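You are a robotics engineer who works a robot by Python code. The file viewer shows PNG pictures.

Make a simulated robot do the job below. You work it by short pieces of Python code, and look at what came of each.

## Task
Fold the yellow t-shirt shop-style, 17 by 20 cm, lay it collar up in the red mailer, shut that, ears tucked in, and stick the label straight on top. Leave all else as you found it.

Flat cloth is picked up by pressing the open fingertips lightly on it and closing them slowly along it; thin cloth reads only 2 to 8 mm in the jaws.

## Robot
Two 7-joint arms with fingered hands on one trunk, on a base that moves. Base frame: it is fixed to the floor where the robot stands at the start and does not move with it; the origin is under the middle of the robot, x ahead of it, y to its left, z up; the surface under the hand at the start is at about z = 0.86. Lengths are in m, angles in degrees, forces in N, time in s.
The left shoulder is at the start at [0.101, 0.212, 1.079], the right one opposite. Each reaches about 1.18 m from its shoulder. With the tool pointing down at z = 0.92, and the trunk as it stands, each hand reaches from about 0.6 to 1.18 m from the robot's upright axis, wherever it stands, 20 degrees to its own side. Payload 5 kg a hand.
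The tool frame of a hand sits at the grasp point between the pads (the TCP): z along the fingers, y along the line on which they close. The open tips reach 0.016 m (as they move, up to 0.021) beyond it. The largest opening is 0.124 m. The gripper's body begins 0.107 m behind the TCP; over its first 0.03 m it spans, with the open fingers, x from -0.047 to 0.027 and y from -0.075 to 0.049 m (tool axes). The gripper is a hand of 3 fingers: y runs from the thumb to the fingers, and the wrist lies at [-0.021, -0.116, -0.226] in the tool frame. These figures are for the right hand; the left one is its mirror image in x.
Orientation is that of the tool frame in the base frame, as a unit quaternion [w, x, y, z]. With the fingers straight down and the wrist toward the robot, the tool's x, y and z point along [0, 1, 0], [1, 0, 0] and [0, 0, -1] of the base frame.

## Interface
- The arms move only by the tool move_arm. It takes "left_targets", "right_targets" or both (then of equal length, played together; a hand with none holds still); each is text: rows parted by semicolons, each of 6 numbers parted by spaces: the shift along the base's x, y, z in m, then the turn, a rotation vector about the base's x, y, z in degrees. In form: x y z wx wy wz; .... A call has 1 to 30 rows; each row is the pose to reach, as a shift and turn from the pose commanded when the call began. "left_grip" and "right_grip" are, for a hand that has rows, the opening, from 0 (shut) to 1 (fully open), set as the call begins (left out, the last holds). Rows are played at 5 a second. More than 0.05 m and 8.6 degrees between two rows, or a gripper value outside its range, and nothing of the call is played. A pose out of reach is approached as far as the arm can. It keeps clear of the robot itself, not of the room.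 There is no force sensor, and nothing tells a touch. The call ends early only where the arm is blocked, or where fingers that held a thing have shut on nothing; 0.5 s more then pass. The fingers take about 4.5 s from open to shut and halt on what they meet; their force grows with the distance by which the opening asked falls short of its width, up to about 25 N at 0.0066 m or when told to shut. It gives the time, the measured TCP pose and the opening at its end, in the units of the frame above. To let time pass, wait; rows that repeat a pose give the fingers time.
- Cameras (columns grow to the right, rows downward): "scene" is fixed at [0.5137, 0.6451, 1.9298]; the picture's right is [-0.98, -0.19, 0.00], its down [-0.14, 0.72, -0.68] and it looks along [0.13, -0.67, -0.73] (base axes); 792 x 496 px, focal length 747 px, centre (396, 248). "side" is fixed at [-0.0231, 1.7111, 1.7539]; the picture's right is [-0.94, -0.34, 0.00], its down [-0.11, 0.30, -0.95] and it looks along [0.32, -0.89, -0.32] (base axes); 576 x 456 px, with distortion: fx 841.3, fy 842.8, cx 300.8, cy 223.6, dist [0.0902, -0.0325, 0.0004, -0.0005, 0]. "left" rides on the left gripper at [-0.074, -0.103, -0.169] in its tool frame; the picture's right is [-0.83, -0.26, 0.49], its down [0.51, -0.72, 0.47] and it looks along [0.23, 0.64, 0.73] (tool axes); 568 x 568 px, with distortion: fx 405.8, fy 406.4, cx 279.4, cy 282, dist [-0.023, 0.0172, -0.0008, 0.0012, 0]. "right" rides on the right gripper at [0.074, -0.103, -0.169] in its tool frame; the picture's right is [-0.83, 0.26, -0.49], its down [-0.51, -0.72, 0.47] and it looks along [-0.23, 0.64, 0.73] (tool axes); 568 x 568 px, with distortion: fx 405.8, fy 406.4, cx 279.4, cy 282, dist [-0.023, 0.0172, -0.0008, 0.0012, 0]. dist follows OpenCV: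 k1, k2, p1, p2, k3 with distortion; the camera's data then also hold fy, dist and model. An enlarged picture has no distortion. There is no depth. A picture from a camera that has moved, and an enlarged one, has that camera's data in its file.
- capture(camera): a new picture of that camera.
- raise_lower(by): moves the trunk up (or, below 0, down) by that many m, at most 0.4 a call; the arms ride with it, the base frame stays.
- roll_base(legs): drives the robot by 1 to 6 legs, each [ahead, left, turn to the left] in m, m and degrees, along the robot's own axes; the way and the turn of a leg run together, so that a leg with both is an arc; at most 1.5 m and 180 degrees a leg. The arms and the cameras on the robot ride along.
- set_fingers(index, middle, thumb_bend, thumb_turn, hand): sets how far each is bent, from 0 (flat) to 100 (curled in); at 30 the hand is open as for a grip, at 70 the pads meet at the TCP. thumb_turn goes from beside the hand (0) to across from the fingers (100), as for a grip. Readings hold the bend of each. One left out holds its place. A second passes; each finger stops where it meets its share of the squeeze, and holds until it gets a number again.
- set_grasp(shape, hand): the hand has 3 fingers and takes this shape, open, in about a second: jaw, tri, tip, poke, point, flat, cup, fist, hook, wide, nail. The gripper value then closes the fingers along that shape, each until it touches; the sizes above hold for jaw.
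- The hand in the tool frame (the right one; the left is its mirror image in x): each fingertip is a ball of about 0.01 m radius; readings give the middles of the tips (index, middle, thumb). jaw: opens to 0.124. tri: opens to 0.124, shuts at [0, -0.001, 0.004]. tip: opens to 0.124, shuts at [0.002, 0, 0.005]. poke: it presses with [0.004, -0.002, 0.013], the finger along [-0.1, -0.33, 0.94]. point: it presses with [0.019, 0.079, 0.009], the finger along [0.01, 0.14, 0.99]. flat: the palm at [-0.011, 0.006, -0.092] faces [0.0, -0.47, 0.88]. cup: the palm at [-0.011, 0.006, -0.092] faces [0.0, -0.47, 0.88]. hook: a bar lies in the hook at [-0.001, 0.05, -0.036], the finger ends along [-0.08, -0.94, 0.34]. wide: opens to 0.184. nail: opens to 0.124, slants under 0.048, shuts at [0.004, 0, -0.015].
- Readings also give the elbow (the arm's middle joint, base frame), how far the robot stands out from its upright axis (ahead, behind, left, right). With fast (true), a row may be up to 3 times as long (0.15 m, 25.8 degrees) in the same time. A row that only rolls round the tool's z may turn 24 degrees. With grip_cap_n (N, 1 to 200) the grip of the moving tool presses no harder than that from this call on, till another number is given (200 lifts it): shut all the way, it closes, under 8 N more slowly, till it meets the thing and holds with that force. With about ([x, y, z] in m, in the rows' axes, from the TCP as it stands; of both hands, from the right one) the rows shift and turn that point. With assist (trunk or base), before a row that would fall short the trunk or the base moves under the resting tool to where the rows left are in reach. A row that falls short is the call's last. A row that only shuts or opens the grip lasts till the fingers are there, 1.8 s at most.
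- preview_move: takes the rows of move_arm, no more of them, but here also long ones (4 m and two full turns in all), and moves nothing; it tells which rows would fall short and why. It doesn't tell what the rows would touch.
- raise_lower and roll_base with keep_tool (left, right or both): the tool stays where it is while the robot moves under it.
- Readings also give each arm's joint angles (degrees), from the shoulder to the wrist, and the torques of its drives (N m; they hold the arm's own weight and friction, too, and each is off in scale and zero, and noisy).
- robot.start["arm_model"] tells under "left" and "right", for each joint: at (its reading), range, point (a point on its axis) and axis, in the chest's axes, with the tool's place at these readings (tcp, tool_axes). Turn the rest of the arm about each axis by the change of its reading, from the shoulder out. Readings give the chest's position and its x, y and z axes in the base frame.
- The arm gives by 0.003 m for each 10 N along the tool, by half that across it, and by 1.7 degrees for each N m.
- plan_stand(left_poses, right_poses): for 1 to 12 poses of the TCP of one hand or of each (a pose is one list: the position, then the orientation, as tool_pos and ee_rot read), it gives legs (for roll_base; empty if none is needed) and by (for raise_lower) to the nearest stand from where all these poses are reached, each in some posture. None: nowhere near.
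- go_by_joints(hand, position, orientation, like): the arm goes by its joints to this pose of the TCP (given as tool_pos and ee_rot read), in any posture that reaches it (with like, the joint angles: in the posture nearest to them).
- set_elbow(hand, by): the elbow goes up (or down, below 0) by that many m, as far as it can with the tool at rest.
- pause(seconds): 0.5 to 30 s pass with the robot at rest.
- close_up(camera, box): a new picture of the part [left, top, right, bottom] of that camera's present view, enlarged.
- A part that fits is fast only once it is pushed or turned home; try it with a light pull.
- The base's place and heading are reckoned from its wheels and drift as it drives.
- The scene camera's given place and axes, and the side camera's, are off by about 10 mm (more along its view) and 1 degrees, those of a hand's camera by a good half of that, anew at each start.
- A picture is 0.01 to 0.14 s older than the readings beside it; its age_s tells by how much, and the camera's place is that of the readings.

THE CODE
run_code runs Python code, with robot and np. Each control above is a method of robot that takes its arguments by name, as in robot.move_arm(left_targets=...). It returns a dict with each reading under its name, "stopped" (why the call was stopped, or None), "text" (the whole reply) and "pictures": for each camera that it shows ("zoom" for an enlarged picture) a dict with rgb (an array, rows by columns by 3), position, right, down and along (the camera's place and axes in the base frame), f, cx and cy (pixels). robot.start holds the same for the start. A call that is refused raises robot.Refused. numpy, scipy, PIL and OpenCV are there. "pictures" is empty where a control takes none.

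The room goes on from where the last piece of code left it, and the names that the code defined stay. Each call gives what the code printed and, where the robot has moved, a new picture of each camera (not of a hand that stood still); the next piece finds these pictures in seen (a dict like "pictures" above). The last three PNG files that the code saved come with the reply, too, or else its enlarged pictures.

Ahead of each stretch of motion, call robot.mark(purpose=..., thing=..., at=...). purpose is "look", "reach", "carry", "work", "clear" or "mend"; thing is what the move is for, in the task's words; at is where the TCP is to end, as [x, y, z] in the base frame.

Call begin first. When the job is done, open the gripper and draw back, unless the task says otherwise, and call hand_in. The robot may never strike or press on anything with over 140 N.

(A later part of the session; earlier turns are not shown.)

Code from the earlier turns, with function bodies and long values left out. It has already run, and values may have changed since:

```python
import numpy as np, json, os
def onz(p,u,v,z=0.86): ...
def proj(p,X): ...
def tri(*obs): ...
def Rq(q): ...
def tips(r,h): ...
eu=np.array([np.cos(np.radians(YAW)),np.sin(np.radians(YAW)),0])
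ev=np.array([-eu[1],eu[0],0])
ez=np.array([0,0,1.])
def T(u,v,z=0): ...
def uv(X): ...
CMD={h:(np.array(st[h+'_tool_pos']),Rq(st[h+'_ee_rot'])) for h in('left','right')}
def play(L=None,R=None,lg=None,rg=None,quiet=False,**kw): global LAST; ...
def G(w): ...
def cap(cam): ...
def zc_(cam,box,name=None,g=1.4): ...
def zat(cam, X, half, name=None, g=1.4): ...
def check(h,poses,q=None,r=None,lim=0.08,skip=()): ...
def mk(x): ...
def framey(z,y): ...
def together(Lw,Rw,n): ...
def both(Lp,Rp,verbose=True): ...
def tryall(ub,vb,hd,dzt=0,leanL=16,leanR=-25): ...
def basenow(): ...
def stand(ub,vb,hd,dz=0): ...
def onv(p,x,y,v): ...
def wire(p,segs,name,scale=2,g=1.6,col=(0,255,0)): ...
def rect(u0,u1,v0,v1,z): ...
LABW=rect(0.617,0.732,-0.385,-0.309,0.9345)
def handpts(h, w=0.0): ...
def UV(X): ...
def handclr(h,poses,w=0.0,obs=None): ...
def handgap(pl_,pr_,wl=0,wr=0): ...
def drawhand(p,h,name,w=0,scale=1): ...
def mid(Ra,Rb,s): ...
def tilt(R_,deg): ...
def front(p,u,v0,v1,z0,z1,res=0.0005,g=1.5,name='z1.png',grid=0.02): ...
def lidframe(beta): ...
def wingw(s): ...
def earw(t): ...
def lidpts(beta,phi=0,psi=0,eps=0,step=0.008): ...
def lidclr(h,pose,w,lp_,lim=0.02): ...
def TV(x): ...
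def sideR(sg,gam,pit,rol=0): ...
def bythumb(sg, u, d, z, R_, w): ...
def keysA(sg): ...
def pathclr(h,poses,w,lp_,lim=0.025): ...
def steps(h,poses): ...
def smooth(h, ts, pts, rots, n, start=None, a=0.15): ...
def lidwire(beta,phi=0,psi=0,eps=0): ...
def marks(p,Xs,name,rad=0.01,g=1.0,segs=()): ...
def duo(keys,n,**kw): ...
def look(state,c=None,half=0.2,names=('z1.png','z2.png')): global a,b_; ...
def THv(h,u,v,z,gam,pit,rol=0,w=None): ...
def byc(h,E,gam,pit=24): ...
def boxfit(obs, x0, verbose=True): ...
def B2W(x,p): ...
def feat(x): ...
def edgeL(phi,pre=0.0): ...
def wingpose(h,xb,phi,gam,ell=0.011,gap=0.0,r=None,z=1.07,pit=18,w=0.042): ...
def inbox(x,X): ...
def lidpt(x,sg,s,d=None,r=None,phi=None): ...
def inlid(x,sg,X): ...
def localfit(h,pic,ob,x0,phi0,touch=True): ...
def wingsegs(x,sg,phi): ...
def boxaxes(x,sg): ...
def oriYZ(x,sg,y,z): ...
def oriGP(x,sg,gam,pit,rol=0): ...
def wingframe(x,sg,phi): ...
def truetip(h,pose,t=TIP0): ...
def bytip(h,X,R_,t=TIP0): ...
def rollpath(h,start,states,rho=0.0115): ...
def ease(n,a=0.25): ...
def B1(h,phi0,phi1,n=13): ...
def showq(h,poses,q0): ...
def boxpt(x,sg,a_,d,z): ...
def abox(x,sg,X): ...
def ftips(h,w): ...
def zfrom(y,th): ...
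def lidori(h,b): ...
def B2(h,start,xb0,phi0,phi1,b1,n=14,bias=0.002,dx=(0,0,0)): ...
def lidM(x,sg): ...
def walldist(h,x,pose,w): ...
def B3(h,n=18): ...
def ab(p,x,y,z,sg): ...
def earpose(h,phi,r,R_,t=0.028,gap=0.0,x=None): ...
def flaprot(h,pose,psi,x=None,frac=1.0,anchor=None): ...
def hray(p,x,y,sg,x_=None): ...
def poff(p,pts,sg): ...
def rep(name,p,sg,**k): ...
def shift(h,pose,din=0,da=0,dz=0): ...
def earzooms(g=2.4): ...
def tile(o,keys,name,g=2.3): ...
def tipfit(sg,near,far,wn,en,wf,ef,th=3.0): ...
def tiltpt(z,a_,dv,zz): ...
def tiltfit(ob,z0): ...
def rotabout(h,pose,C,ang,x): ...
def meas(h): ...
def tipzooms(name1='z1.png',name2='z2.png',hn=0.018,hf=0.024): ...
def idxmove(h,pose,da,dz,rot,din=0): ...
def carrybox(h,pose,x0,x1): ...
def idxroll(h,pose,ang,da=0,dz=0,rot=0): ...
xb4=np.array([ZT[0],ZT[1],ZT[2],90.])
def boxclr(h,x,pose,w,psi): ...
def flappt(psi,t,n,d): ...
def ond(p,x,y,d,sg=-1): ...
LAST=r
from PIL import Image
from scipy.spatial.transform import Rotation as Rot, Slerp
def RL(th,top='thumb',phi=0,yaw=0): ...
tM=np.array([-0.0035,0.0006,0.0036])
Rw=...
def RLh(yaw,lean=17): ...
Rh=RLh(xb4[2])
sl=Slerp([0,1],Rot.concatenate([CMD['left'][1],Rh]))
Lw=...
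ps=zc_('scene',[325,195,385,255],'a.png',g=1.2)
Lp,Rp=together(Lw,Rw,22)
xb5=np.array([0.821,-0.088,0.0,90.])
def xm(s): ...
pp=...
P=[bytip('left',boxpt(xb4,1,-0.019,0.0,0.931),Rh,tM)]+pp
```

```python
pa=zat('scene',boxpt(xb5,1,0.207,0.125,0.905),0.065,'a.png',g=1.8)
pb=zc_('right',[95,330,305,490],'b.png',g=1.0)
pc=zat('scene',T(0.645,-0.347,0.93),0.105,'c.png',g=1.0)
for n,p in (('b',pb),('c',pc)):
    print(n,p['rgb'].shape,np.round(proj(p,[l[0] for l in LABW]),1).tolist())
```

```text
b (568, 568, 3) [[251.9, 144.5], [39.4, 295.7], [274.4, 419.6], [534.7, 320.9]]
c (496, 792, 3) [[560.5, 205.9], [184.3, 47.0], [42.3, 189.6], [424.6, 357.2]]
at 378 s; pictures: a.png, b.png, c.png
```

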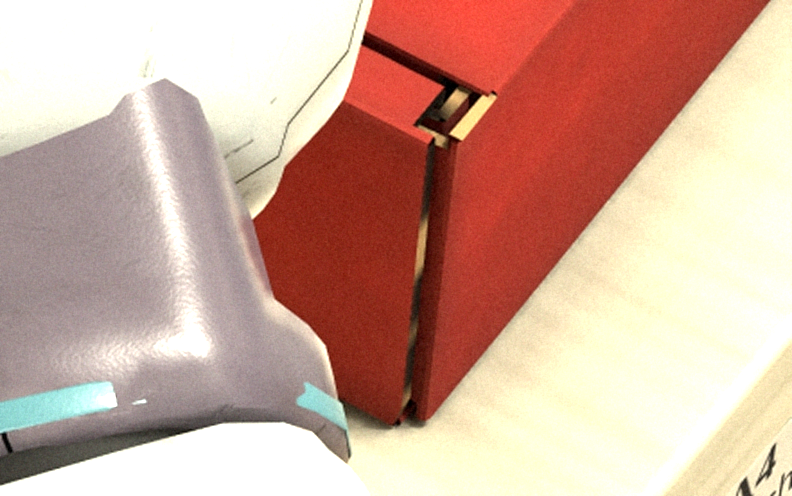

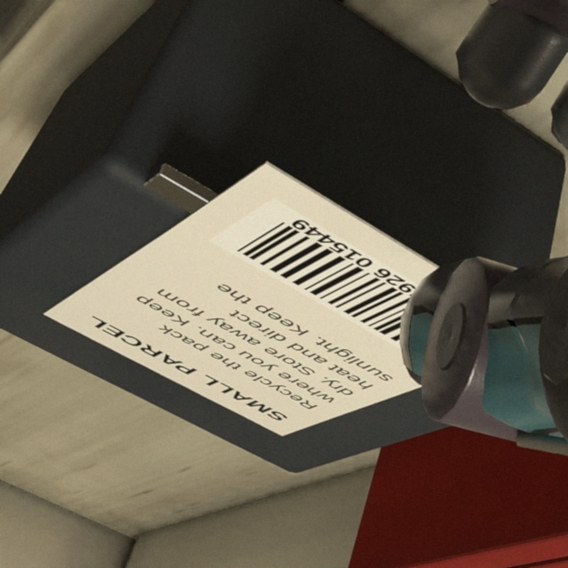

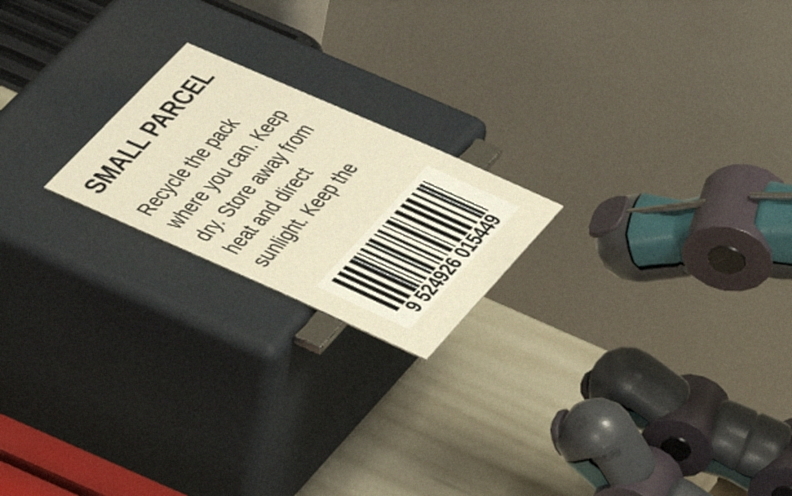

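```python
for n,b_,c_ in [('NR',(267,162),(563,205)),('FR',(43,314),(187,42)),('FL',(281,436),(44,188))]:
    X,res=tri((pb,*b_),(pc,*c_)); print(n,np.round(uv(X),4),res)
tp=tips(LAST,'right'); print(np.round([uv(t) for t in tp],4))
print(np.round(proj(pc,tp)),np.round(proj(pb,tp)))
pd=zat('side',T(0.61,-0.347,0.93),0.075,'d0.png',g=1.3)
print(np.round(proj(pd,tp)),np.round(proj(pd,[l[0] for l in LABW])))
marks(pc,tp,'c.png'); marks(pd,tp,'d.png',g=1.3,segs=LABW); marks(pb,tp,'b.png')
```

```text
NR [ 0.615  -0.3815  0.9377] [0.0003, 0.0003]
FR [ 0.7302 -0.3822  0.9389] [0.0, 0.0]
FL [ 0.7302 -0.306   0.9381] [0.0002, 0.0002]
[[ 0.5804 -0.3571  0.911 ]
 [ 0.5774 -0.3338  0.9119]
 [ 0.5829 -0.3486  0.9647]]
[[621. 382.]
 [591. 431.]
 [634. 238.]] [[498.  58.]
 [591. 117.]
 [461. 328.]]
[[407. 322.]
 [363. 344.]
 [389. 133.]] [[ 359.  179.]
 [  13.   82.]
 [-163.  148.]
 [ 185.  249.]]
at 378 s; pictures: c.png, d.png, b.png
```

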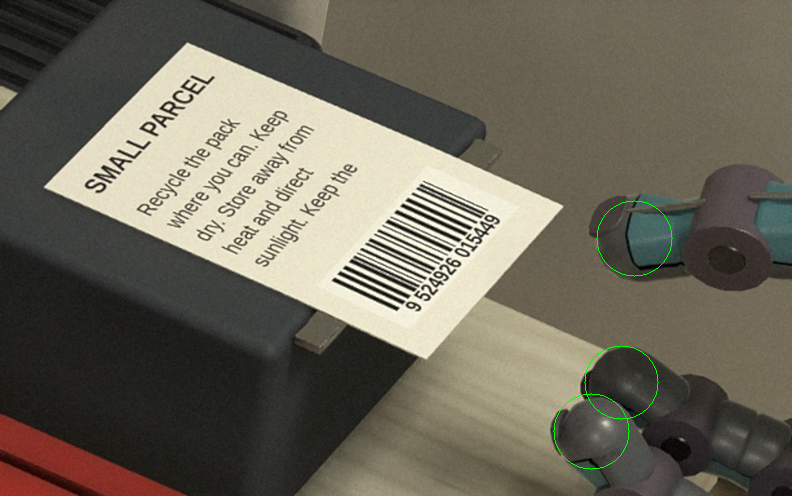

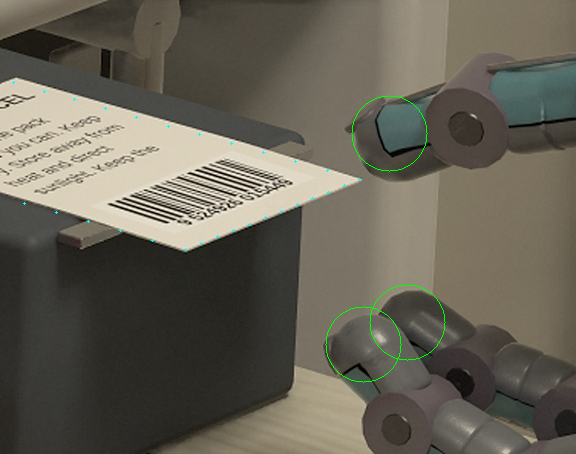

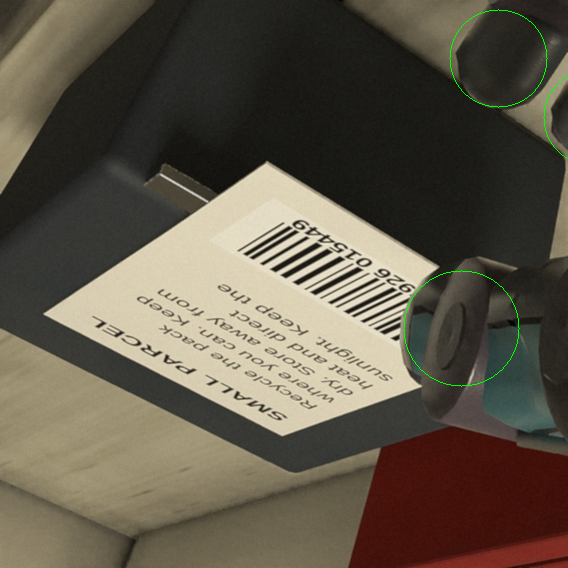

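```python
Rg=RL(5,'thumb',4)
sr=Slerp([0,1],Rot.concatenate([CMD['right'][1],Rg]))
Rw=[(T(0.590,-0.3475,0.936),sr(0.4)),(T(0.610,-0.3465,0.9352),sr(0.9)),(T(0.624,-0.3465,0.935),Rg)]
Rl=RLh(0,12)
Lw=[bytip('left',boxpt(xb5,1,-0.021,0.003,0.957),RLh(0),tM),bytip('left',T(0.835,-0.03,0.995),RLh(0,15),tM),bytip('left',T(0.815,0.07,1.01),Rl,tM)]
Lp,Rp=together(Lw,Rw,12)
print(steps('left',Lp),steps('right',Rp))
both(Lp,Rp)
for t in ([0.008,0.01,0.005],[-0.016,0.01,0.005],[0,-0.011,0.004]): print(np.round(uv(Rp[-1][0]+Rp[-1][1].apply(t)),4))
robot.mark(purpose='reach',thing='label, its free end',at=[float(x) for x in Rp[-1][0]])
r=play(Lp,Rp,lg=G(0.03))
pd=zat('side',T(0.63,-0.347,0.93),0.075,'a.png',g=1.3)
pc=zc_('scene',[345,125,585,315],'b.png')
pb=zc_('right',[110,250,380,520],'c.png',g=1.2)
```

```text
(np.float64(0.031), np.float64(0.9)) (np.float64(0.006), np.float64(0.6))
left q [121.  29. -55.  65.  94. -84. -54.] err 0.000 margin 31 (J6) {'lid': (-0.039, 'fore'), 'box': (-0.003, 'finger'), 'a4': (0.01, 'tip'), 'lid2': (-0.04, 'fore')}
right q [ 103.   71.  -64.  133.   46.  -71. -119.] err 0.000 margin 5 (J4) {'disp': (0.003, 'tip'), 'label': (0.005, 'tip')}
gap (0.287, 'finger', 'tip') clear -0.04 every row is in reach
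[ 0.6287 -0.3541  0.9246]
[ 0.627  -0.3302  0.9247]
[ 0.6289 -0.3462  0.9456]
left t=381.2 [ 0.773  -0.2711  1.0089] err mm [-0.3  0.4  0.3] deg [-0.1 -0.   0.2] w 0.0277 elbow uv [0.41 0.36 1.05] q [120.3, 28.7, -55.2, 65.0, 94.1, -83.5, -54.0]
right t=381.2 [ 0.4209 -0.5758  0.9354] err mm [-1.2 -0.3  0.4] deg [ 0.2 -0.1  0.1] w 0.0304 elbow uv [ 0.16 -0.71  1.02] q [103.7, 71.0, -65.5, 132.9, 45.8, -70.5, -118.7]
at 381 s; pictures: scene, right, left, side, a.png, b.png, c.png
```

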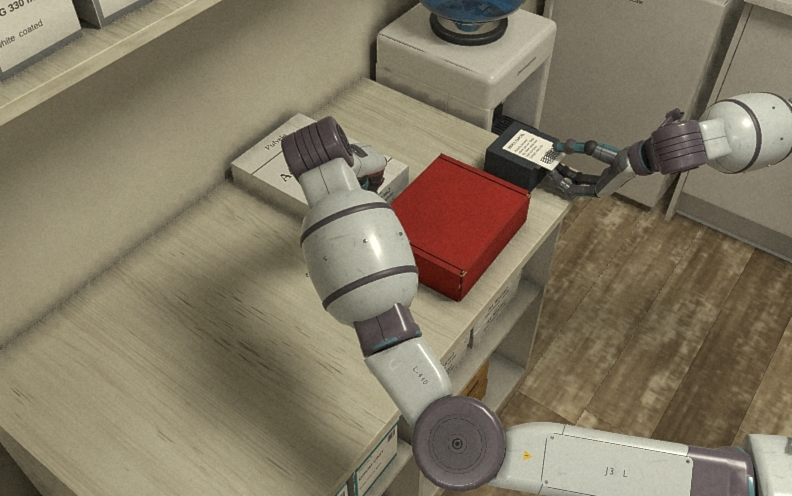

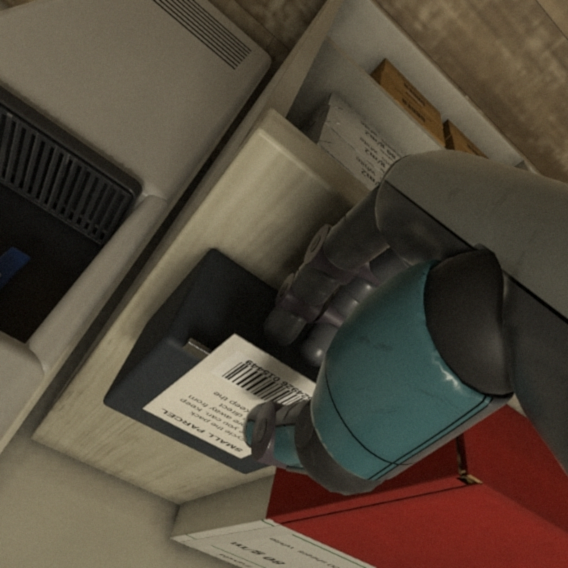

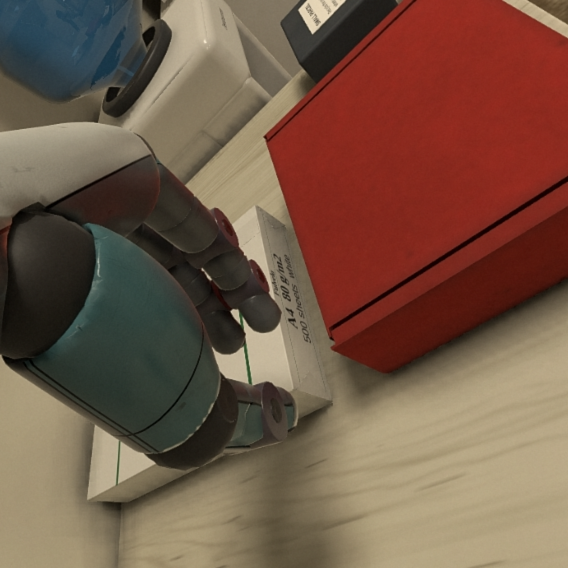

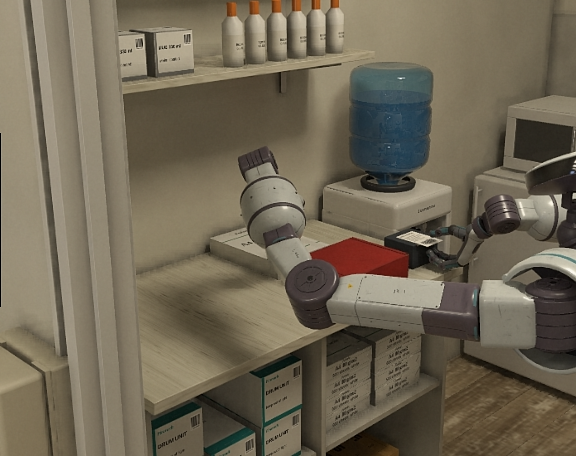

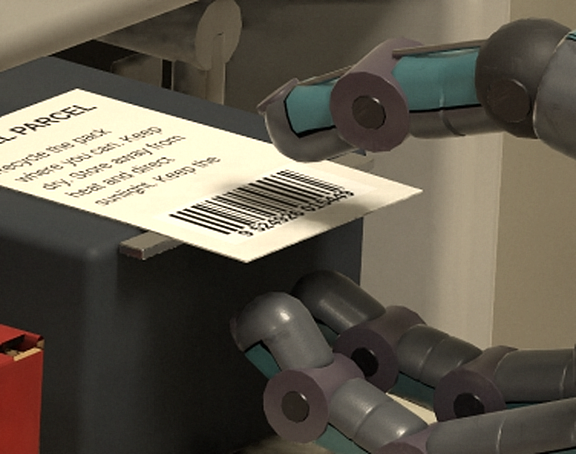

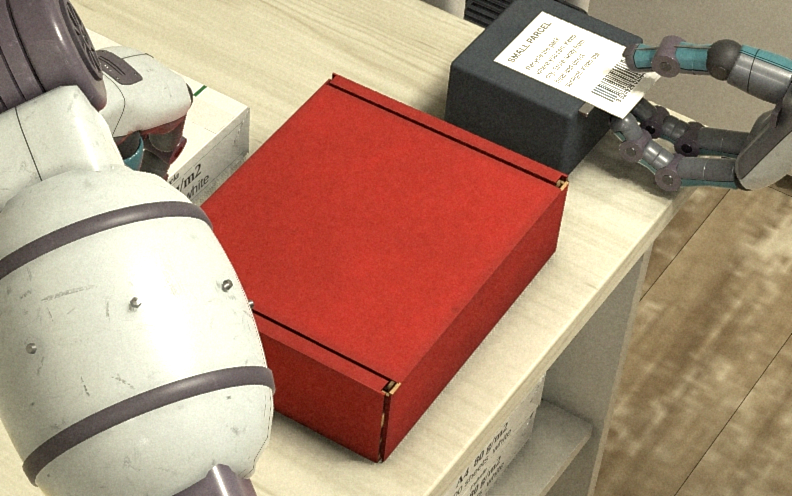

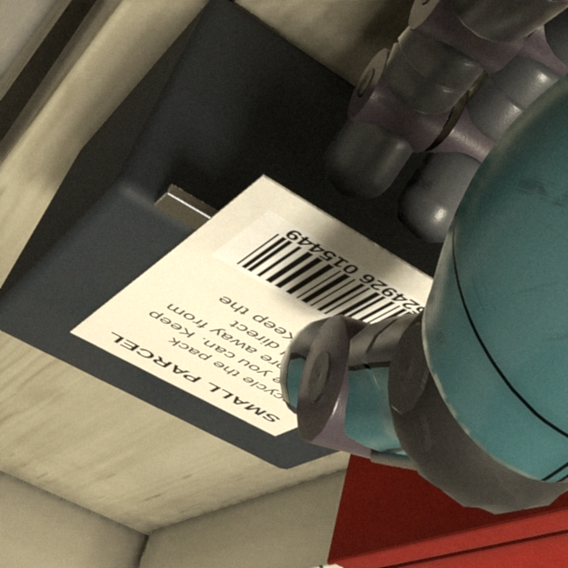

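```python
robot.mark(purpose='reach',thing='label, pinch its free end',at=[float(x) for x in CMD['right'][0]])
r=play(None,[CMD['right']],rg=0.0)
print(LAST['right_fingertips'],LAST['right_bend'],r['stopped'])
pd=zat('side',T(0.65,-0.347,0.93),0.085,'a.png',g=1.1)
pc=zat('scene',T(0.645,-0.347,0.93),0.105,'b.png',g=1.0)
pb=zc_('right',[110,250,380,520],'c.png',g=1.2)
```

```text
right t=382.7 [ 0.4212 -0.5758  0.9355] err mm [-0.9 -0.3  0.5] deg [ 0.2 -0.1  0.1] w 0.0 elbow uv [ 0.16 -0.71  1.02] q [103.7, 71.0, -65.5, 132.9, 45.8, -70.5, -118.7]
[[0.0077, 0.0049, 0.0052], [-0.0154, 0.0068, 0.0041], [0.0001, -0.0111, 0.0035]] [70.0, 71.0, 70.0, 100.0] None
at 383 s; pictures: scene, right, side, a.png, b.png, c.png
```

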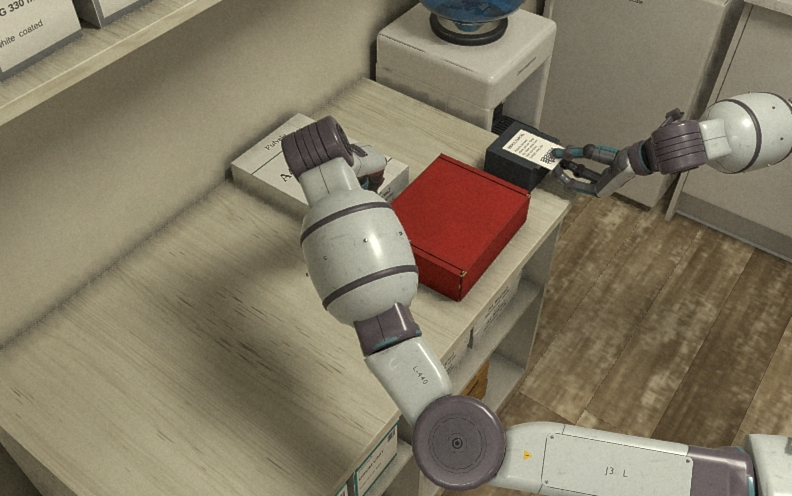

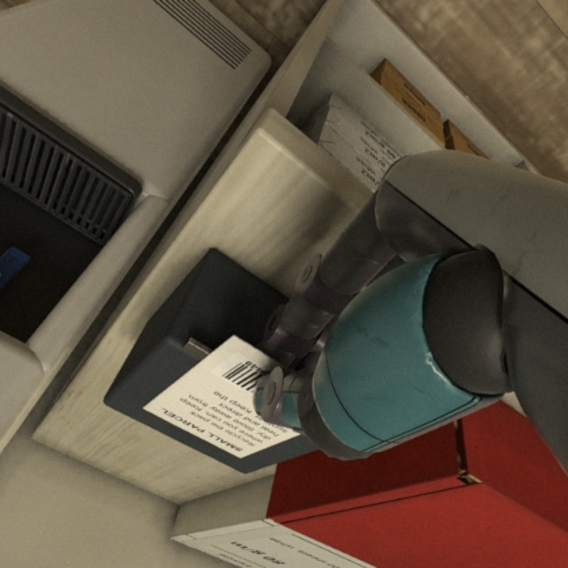

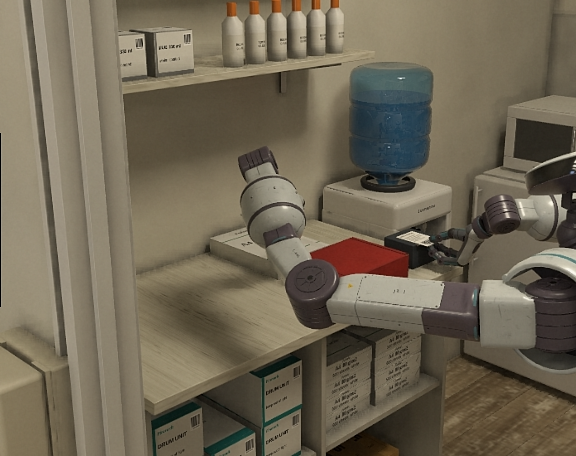

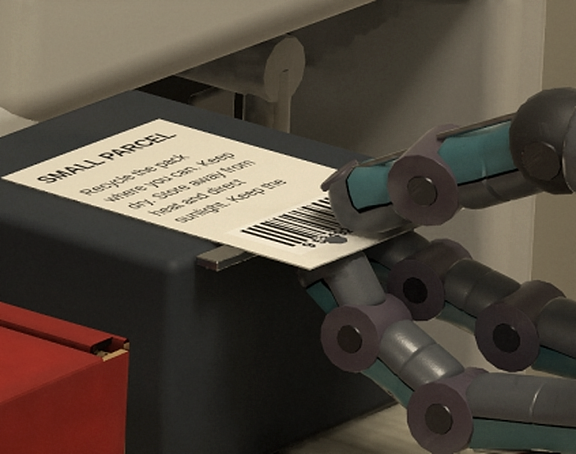

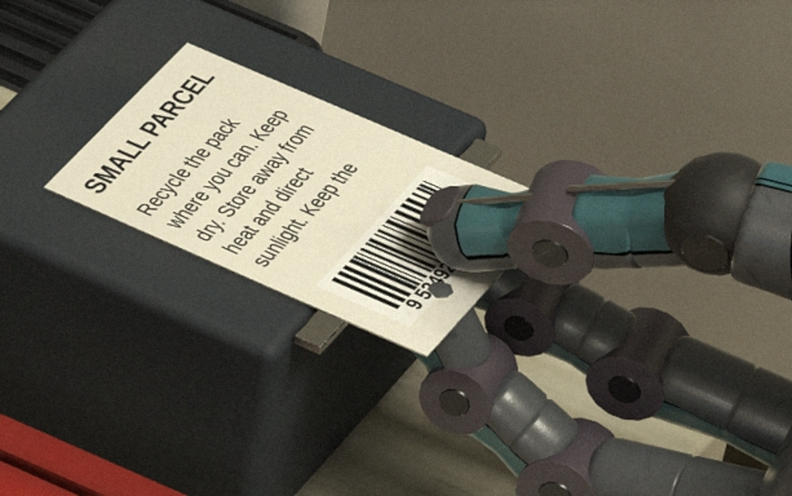

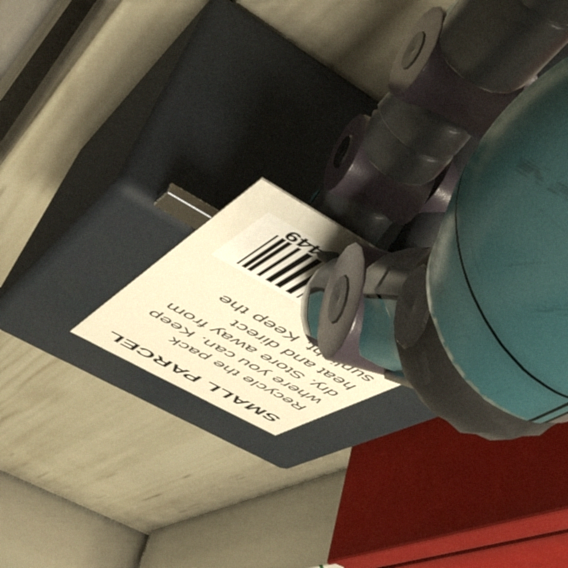

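```python
X0=CMD['right'][0]
P=[(X0+ez*dz+eu*du,RL(5+th,'thumb',4)) for dz,du,th in [(0.002,0,1),(0.006,0,3),(0.011,0.0003,5.5),(0.017,0.0006,8.5),(0.024,0.001,11.5),(0.031,0.001,14),(0.036,0.001,15)]]
print(steps('right',P),check('right',P,skip=('lid','lid2','label')))
robot.mark(purpose='work',thing='label, peel it off the dispenser',at=[float(x) for x in P[-1][0]])
r=play(None,P)
print(LAST['right_fingertips'],LAST['right_bend'],r['stopped'])
pd=zat('side',T(0.665,-0.347,0.95),0.095,'a.png',g=1.1)
pc=zat('scene',T(0.655,-0.347,0.945),0.115,'b.png',g=1.0)
pb=zc_('right',[110,250,380,520],'c.png',g=1.2)
```

```text
right q [ 113.   66.  -63.  126.   68.  -84. -126.] err 0.000 margin 11 (J4) {'table': (0.032, 'finger'), 'disp': (0.004, 'tip')}
(np.float64(0.007), np.float64(3.0)) [ 112.5942   66.0071  -62.6247  125.7108   67.8684  -84.4608 -126.4415]
right t=384.7 [ 0.4225 -0.5761  0.972 ] err mm [-0.5 -0.1  1. ] deg [ 0.3 -0.3 -0.1] w 0.0 elbow uv [ 0.2  -0.69  1.04] q [112.1, 66.1, -61.9, 125.8, 67.9, -84.3, -126.3]
[[0.0044, 0.0055, 0.0044], [-0.0154, 0.0052, 0.0036], [-0.0006, -0.01, 0.0034]] [71.0, 71.0, 70.0, 100.0] None
at 385 s; pictures: scene, right, side, a.png, b.png, c.png
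```

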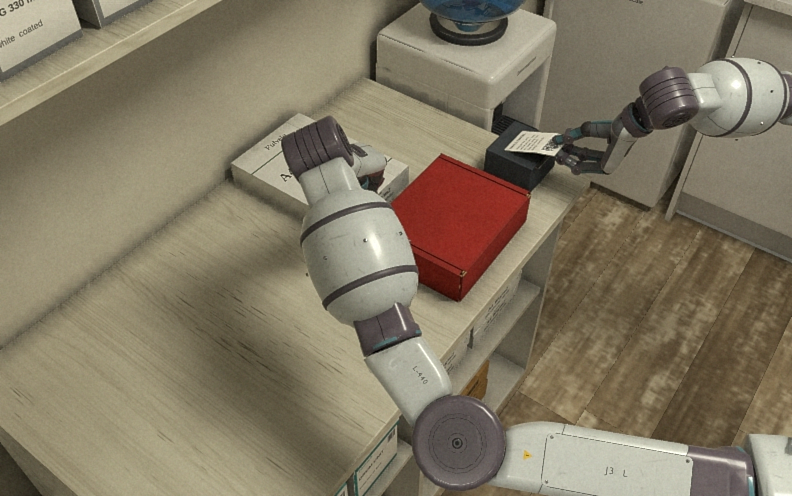

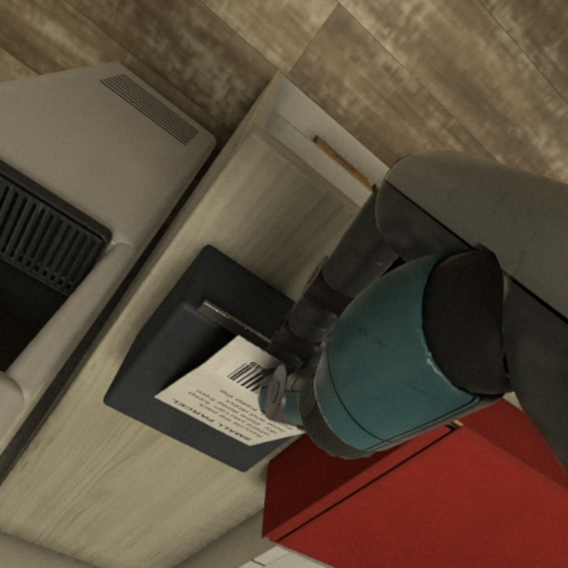

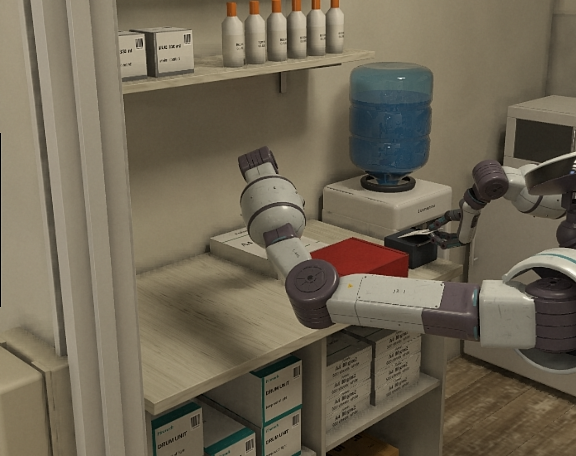

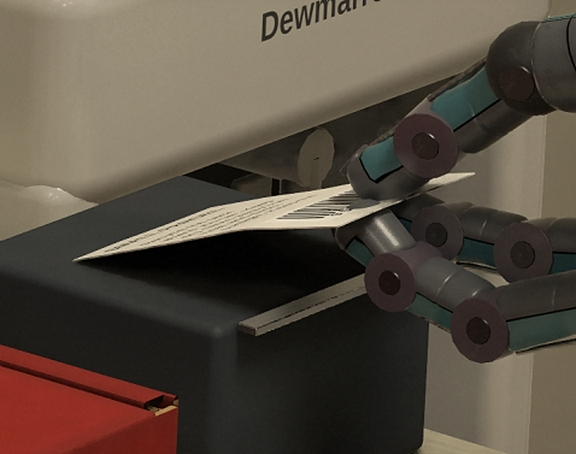

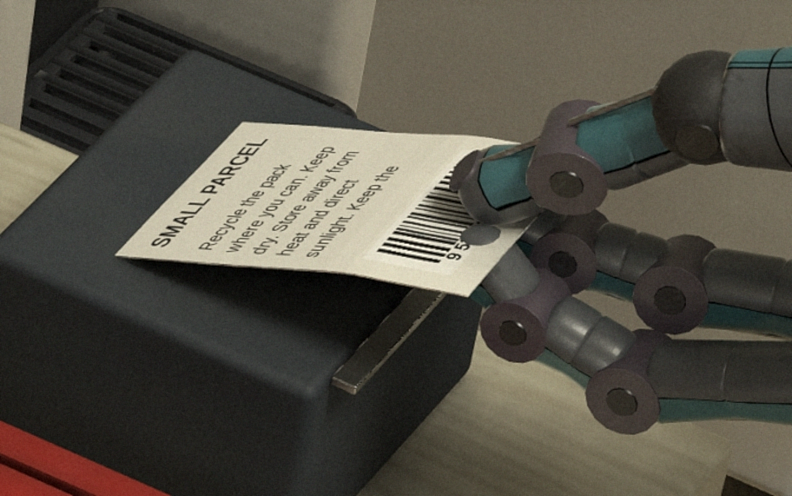

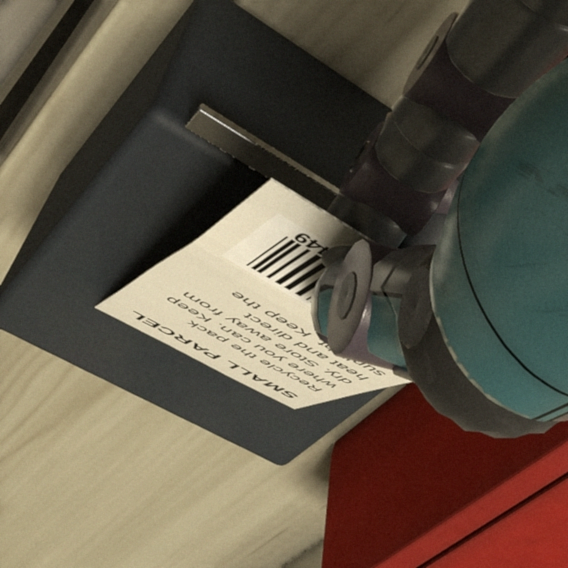

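```python
Xs={}
for n,obs in dict(FL=[(pc,116,256),(pd,73,260),(pb,296,409)],FR=[(pc,242,122),(pb,95,307)],NR=[(pd,476,173),(pb,273,178)],H1L=[(pc,352,279),(pd,239,230)],H1R=[(pc,467,135),(pb,196,243)],NL=[(pc,469,297),(pd,333,229)]).items():
    X,res=tri(*obs); Xs[n]=X
    Xm,Rm=np.array(LAST['right_tool_pos']),Rq(LAST['right_ee_rot'])
    print(n,np.round(uv(X),4),res,'tool',np.round(Rm.inv().apply(X-Xm),4))
pS=zc_('scene',[385,145,545,305],'a.png',g=1.5)
pL=cap('left'); Image.fromarray(pL['rgb']).resize((1136,1136)).save('b.png')
print(pS['rgb'].shape)
for sg in (1,-1):
    for a_ in (0,0.207): print(sg,a_,np.round(proj(pS,boxpt(xb5,sg,a_,0.1148,0.9395))))
```

```text
FL [ 0.7232 -0.3023  0.938 ] [0.0007, 0.0009, 0.0004] tool [-0.0371 -0.0011  0.1073]
FR [ 0.725  -0.3786  0.9385] [0.0003, 0.0003] tool [ 0.0391 -0.0028  0.1033]
NR [ 0.6153 -0.3791  0.9754] [0.001, 0.001] tool [ 0.0314 -0.0003 -0.0121]
H1L [ 0.6505 -0.3002  0.9664] [0.0015, 0.0015] tool [-0.0447 -0.0032  0.0295]
H1R [ 0.6538 -0.3783  0.9665] [0.0007, 0.0007] tool [ 0.0334 -0.005   0.0271]
NL [ 0.6169 -0.3054  0.9733] [0.001, 0.001] tool [-0.0418  0.0017 -0.0047]
(496, 792, 3)
1 0 [[100. 235.]]
1 0.207 [[388. 388.]]
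-1 0 [[313.  37.]]
-1 0.207 [[589. 164.]]
at 385 s; pictures: a.png, b.png
```

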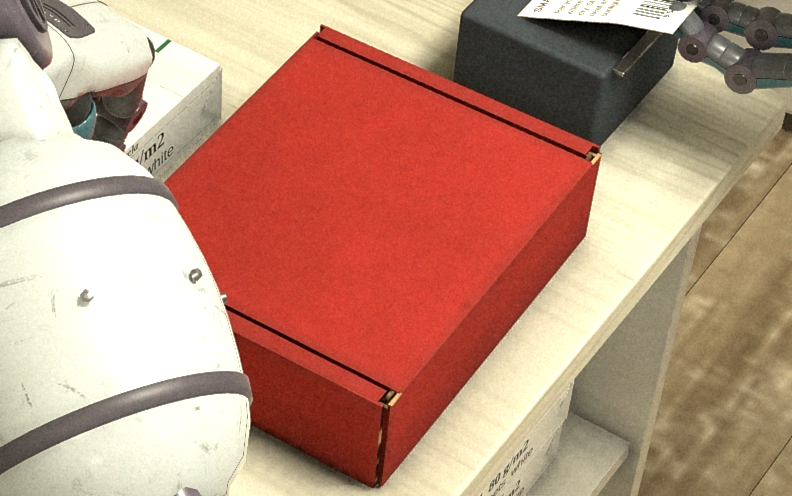

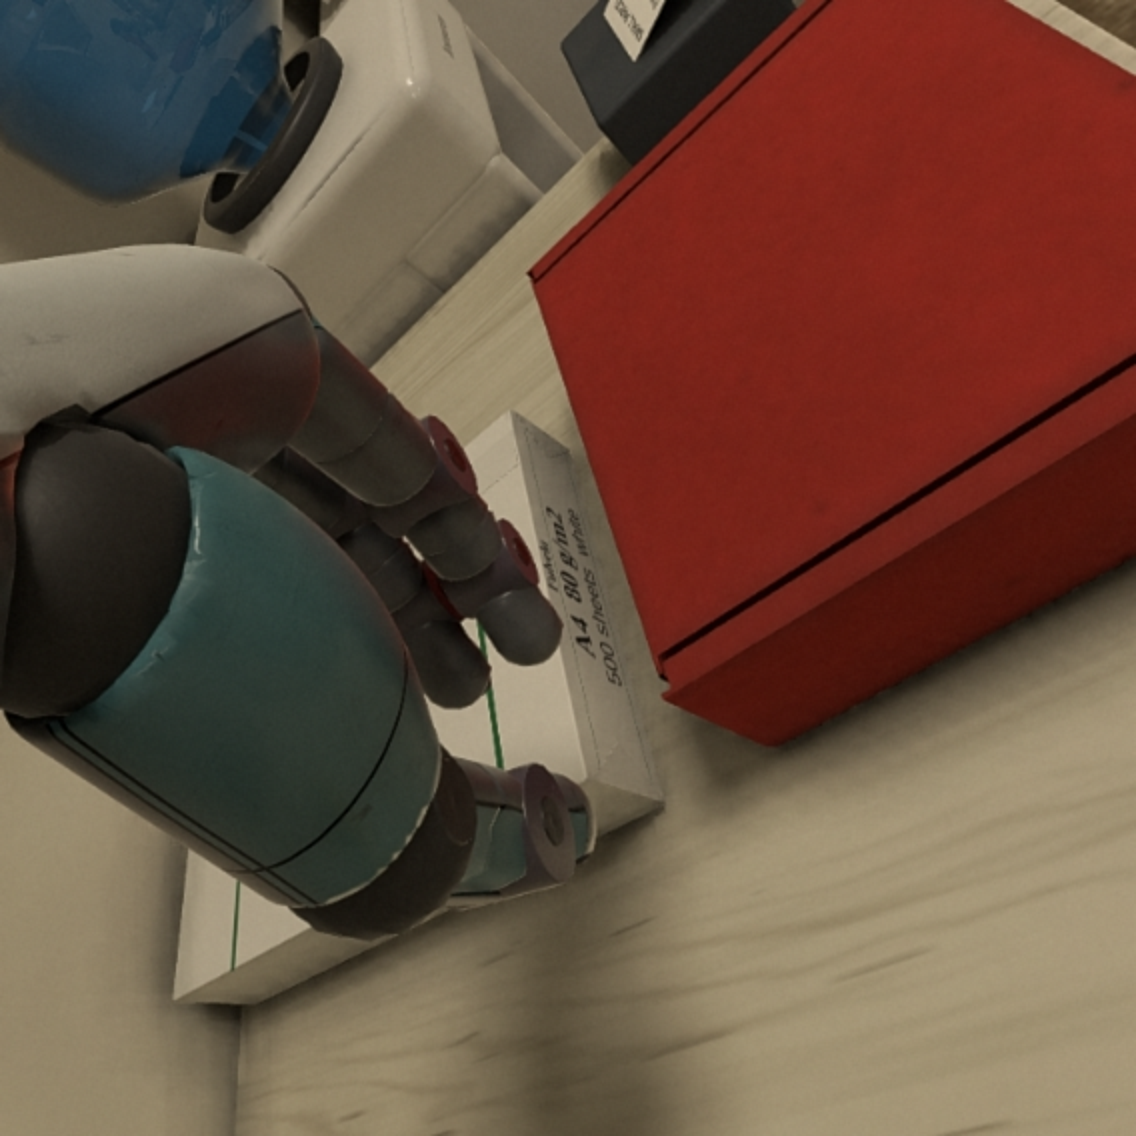

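```python
c={k:uv(onz(pS,*v,0.9395)) for k,v in dict(FL=(387,392),FR=(590,163),BR=(313,36)).items()}
print({k:np.round(v,4) for k,v in c.items()})
d1=c['FL']-c['FR']; d2=c['BR']-c['FR']
print('yaw',np.degrees(np.arctan2(-d1[0],d1[1])),np.degrees(np.arctan2(d2[1],d2[0])),'centre',(c['FL']+c['BR'])/2)
pts=[T(0.622,-0.340,1.000),T(0.632,-0.28,1.018),T(0.662,-0.14,1.022),T(0.675,-0.091,1.012)]
rots=[RL(22,'thumb',4),RL(24,'thumb',4),RL(27,'thumb',3.5),RL(28,'thumb',3)]
P=smooth('right',[0.2,0.42,0.8,1.0],pts,rots,17)
print(steps('right',P),check('right',P,skip=('lid','lid2','label')))
print(np.round([uv(p[0]) for p in P],3))
robot.mark(purpose='carry',thing='label, to the top of the red mailer',at=[float(x) for x in P[-1][0]])
r=play(None,P)
print(LAST['right_fingertips'],LAST['right_bend'],r['stopped'])
pd=zat('side',T(0.70,-0.088,0.97),0.11,'a.png',g=1.1)
pc=zc_('scene',[385,145,545,305],'b.png',g=1.0)
pb=zc_('right',[110,250,380,520],'c.png',g=1.2)
```

```text
{'FL': array([0.6129, 0.0299, 0.9395]), 'FR': array([ 0.614 , -0.2043,  0.9395]), 'BR': array([ 0.8215, -0.2035,  0.9395])}
yaw 0.26973292795525117 0.23170841507185988 centre [ 0.7172 -0.0868  0.9395]
Traceback (most recent call last):
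  File "code319", line 7, in <module>
    P=smooth('right',[0.2,0.42,0.8,1.0],pts,rots,17)
  File "code168", line 9, in smooth
    S_=Slerp([0]+[t for t,_ in rots],Rot.concatenate([s0[1]]+[r for _,r in rots]))
                        ^^^
TypeError: Single rotation is not subscriptable.
at 385 s; pictures: none, as the robot has not moved
```

```python
ts=[0.2,0.42,0.8,1.0]
P=smooth('right',ts,pts,list(zip(ts,rots)),17)
st=steps('right',P); print(st,check('right',P,skip=('lid','lid2','label')))
U_=np.array([uv(p[0]) for p in P]); print(np.round(U_,3))
assert len(P)==17 and np.linalg.norm(P[-1][0]-pts[-1])<1e-3 and st[0]<0.04 and U_[:,2].min()>0.97
robot.mark(purpose='carry',thing='label, to the top of the red mailer',at=[float(x) for x in P[-1][0]])
r=play(None,P)
print(LAST['right_fingertips'],LAST['right_bend'],r['stopped'])
pd=zat('side',T(0.70,-0.088,0.97),0.11,'a.png',g=1.1)
pc=zc_('scene',[385,145,545,305],'b.png',g=1.0)
pb=zc_('right',[110,250,380,520],'c.png',g=1.2)
```

```text
right q [ 123.   31.  -68.  108.   69. -101. -111.] err 0.000 margin 13 (J6) {'box': (0.03, 'finger'), 'table': (0.079, 'finger'), 'disp': (0.012, 'tip')}
(np.float64(0.028), np.float64(0.7)) [ 123.0996   30.7042  -67.8531  108.4175   69.3851 -101.1663 -110.9633]
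[[ 0.625 -0.346  0.974]
 [ 0.625 -0.346  0.981]
 [ 0.624 -0.344  0.991]
 [ 0.622 -0.34   0.999]
 [ 0.622 -0.33   1.007]
 [ 0.626 -0.31   1.013]
 [ 0.631 -0.287  1.017]
 [ 0.635 -0.264  1.019]
 [ 0.64  -0.239  1.02 ]
 [ 0.646 -0.212  1.021]
 [ 0.652 -0.185  1.022]
 [ 0.657 -0.159  1.022]
 [ 0.663 -0.138  1.022]
 [ 0.667 -0.119  1.02 ]
 [ 0.671 -0.104  1.016]
 [ 0.674 -0.094  1.013]
 [ 0.675 -0.091  1.012]]
right t=388.5 [ 0.5745 -0.3651  1.0125] err mm [-0.7 -0.4  0.5] deg [-0.1 -0.5 -0.1] w 0.0 elbow uv [ 0.41 -0.48  1.07] q [123.1, 30.9, -68.1, 108.8, 69.1, -100.8, -110.6]
[[0.0133, 0.0034, 0.005], [-0.0164, 0.0064, 0.006], [0.0027, -0.0087, 0.0029]] [71.0, 71.0, 70.0, 100.0] None
at 388 s; pictures: scene, right, side, a.png, b.png, c.png
```

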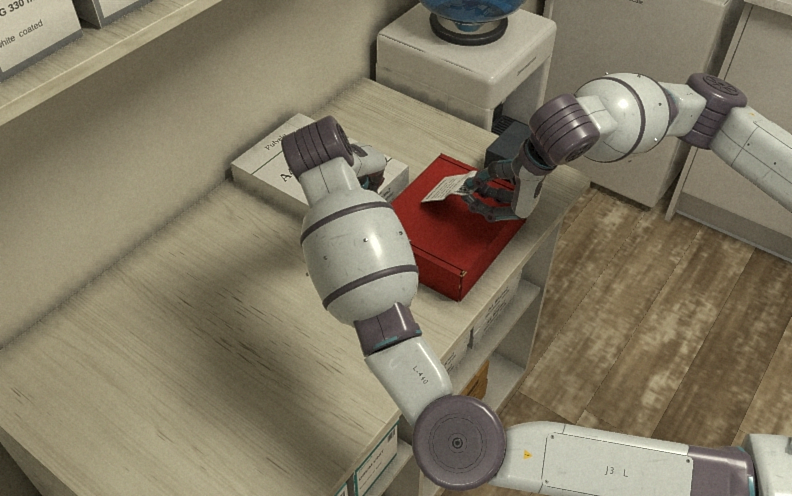

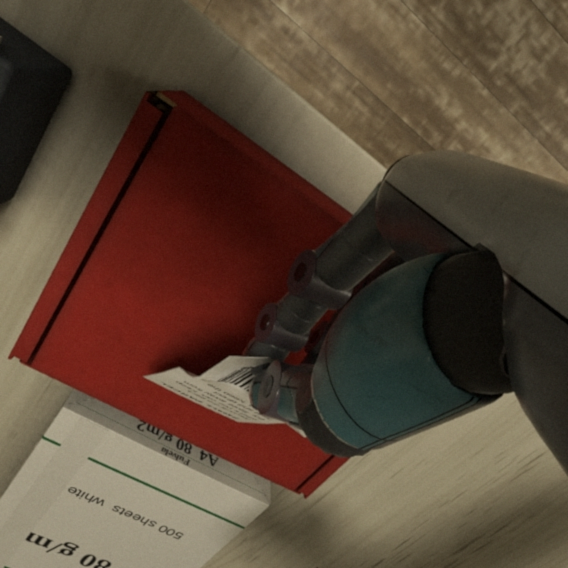

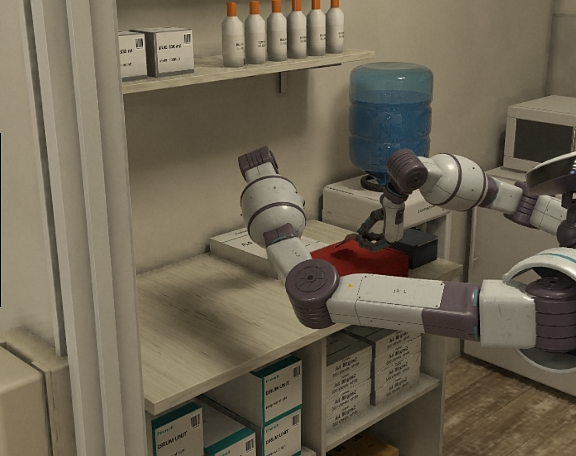

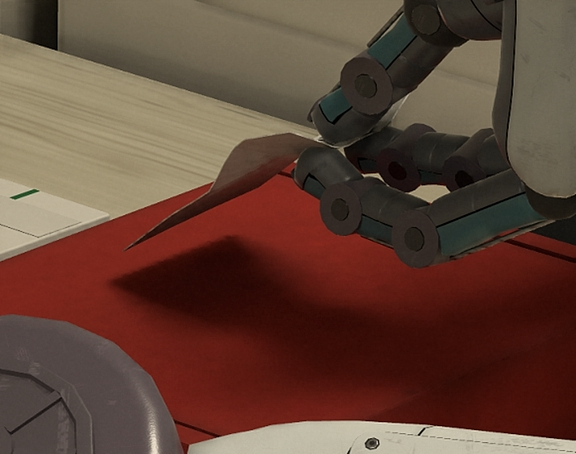

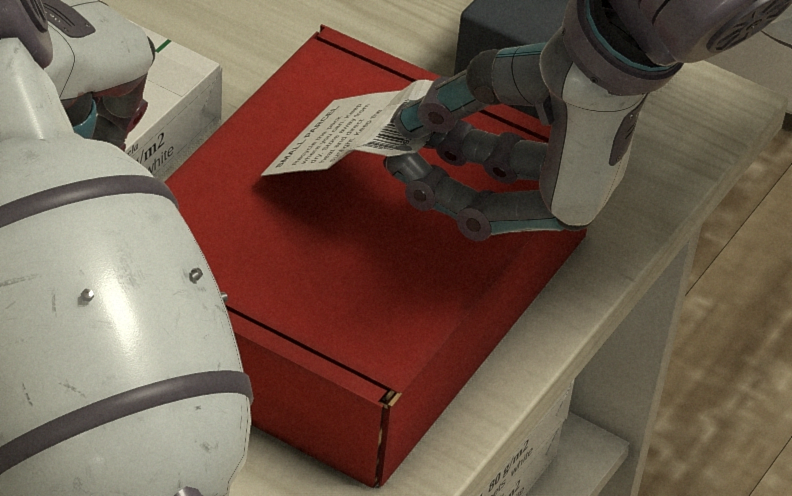

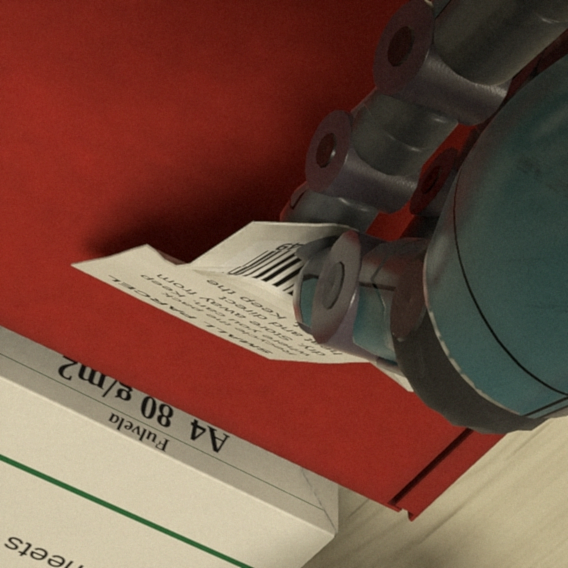

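```python
pc=zat('scene',T(0.712,-0.088,0.985),0.085,'a.png',g=1.3)
pd=zat('side',T(0.712,-0.088,0.985),0.075,'b.png',g=1.5)
pl=cap('left'); 
print(np.round(proj(pl,[T(0.712,-0.088,0.985),T(0.77,-0.05,0.95),T(0.67,-0.05,1.01)])))
pl=zc_('left',[300,0,568,268],'c.png',g=1.3)
```

```text
[[356.  89.]
 [332. 206.]
 [419.  32.]]
at 388 s; pictures: a.png, b.png, c.png
```

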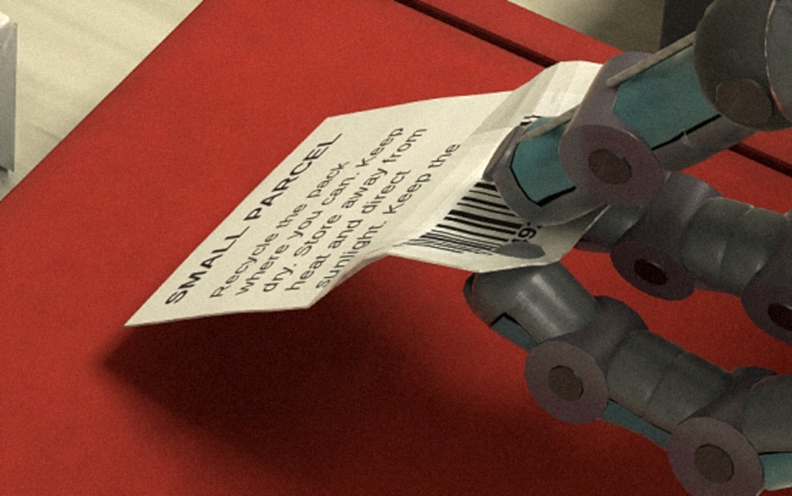

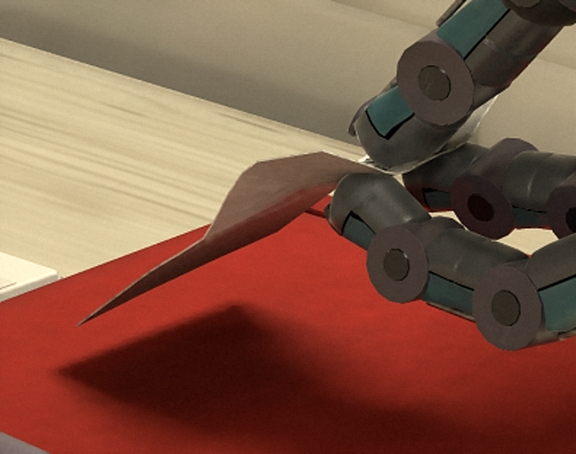

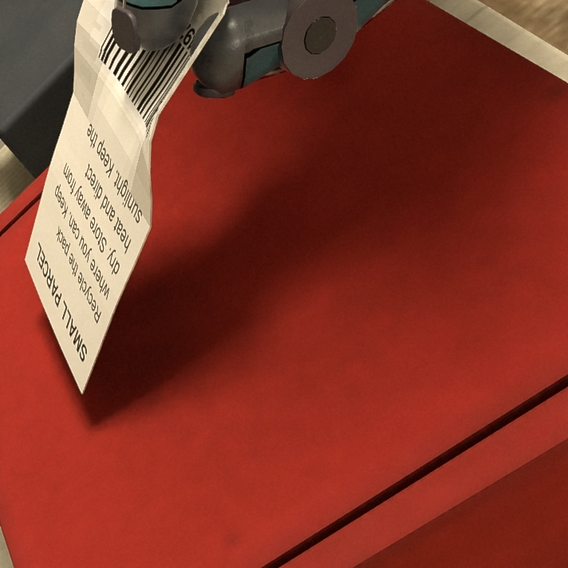

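```python
Xs={}
Xm,Rm=np.array(LAST['right_tool_pos']),Rq(LAST['right_ee_rot'])
for n,obs in dict(FL=[(pc,124,326),(pd,78,326),(pl,82,394)],FLr=[(pc,124,326),(pb,272,360)],FR=[(pc,327,118),(pb,71,265),(pl,25,261)],FRr=[(pc,327,118),(pb,71,265)],K2L=[(pc,309,308),(pd,204,238),(pl,152,228)],K2R=[(pc,511,92),(pb,148,245)],K1L=[(pc,388,254),(pd,257,162)],K0L=[(pc,476,272),(pd,319,152)],NL=[(pc,558,259),(pd,402,175)]).items():
    X,res=tri(*obs); Xs[n]=X
    print(n,np.round(uv(X),4),res,'tool',np.round(Rm.inv().apply(X-Xm),4))
for a_,b_ in (('FLr','FRr'),('FL','FR'),('K2L','K2R')):
    d=uv(Xs[a_])-uv(Xs[b_]); print(a_,'yaw',np.degrees(np.arctan2(-d[0],d[1])).round(1),'roll',np.degrees(np.arctan2(d[2],d[1])).round(1),np.linalg.norm(d).round(4))
print(uv(Xm))
pc2=zat('scene',T(0.712,-0.088,0.985),0.085,'a.png',g=1.3)
print(np.abs(pc2['rgb'].astype(int)-pc['rgb']).mean())
```

```text
FL [ 0.7607 -0.059   0.9544] [0.0029, 0.0008, 0.0022] tool [-0.0272  0.0118  0.1048]
FLr [ 0.765  -0.062   0.9532] [0.0003, 0.0003] tool [-0.024   0.0108  0.109 ]
FR [ 0.7606 -0.1378  0.9602] [0.0018, 0.0027, 0.0044] tool [0.0513 0.0064 0.098 ]
FRr [ 0.7629 -0.1385  0.9607] [0.0004, 0.0004] tool [0.0521 0.0049 0.0998]
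K2L [ 0.7109 -0.053   0.9924] [0.0023, 0.0005, 0.0018] tool [-0.0364  0.0011  0.0435]
K2R [ 0.7124 -0.1318  0.9991] [0.0001, 0.0001] tool [ 0.0421 -0.0058  0.0377]
K1L [ 0.6968 -0.0578  1.0148] [0.0001, 0.0001] tool [-0.0328 -0.0122  0.0205]
K0L [ 0.6746 -0.0563  1.0231] [0.0, 0.0] tool [-0.0355 -0.0093 -0.003 ]
NL [ 0.6686 -0.0809  1.012 ] [0.0006, 0.0006] tool [-0.011   0.0032 -0.0045]
FLr yaw -1.5 roll -5.6 0.0769
FL yaw -0.1 roll -4.2 0.079
K2L yaw 1.1 roll -4.9 0.0791
[ 0.6745 -0.0916  1.0125]
2.76975993130227
at 388 s; pictures: a.png
```

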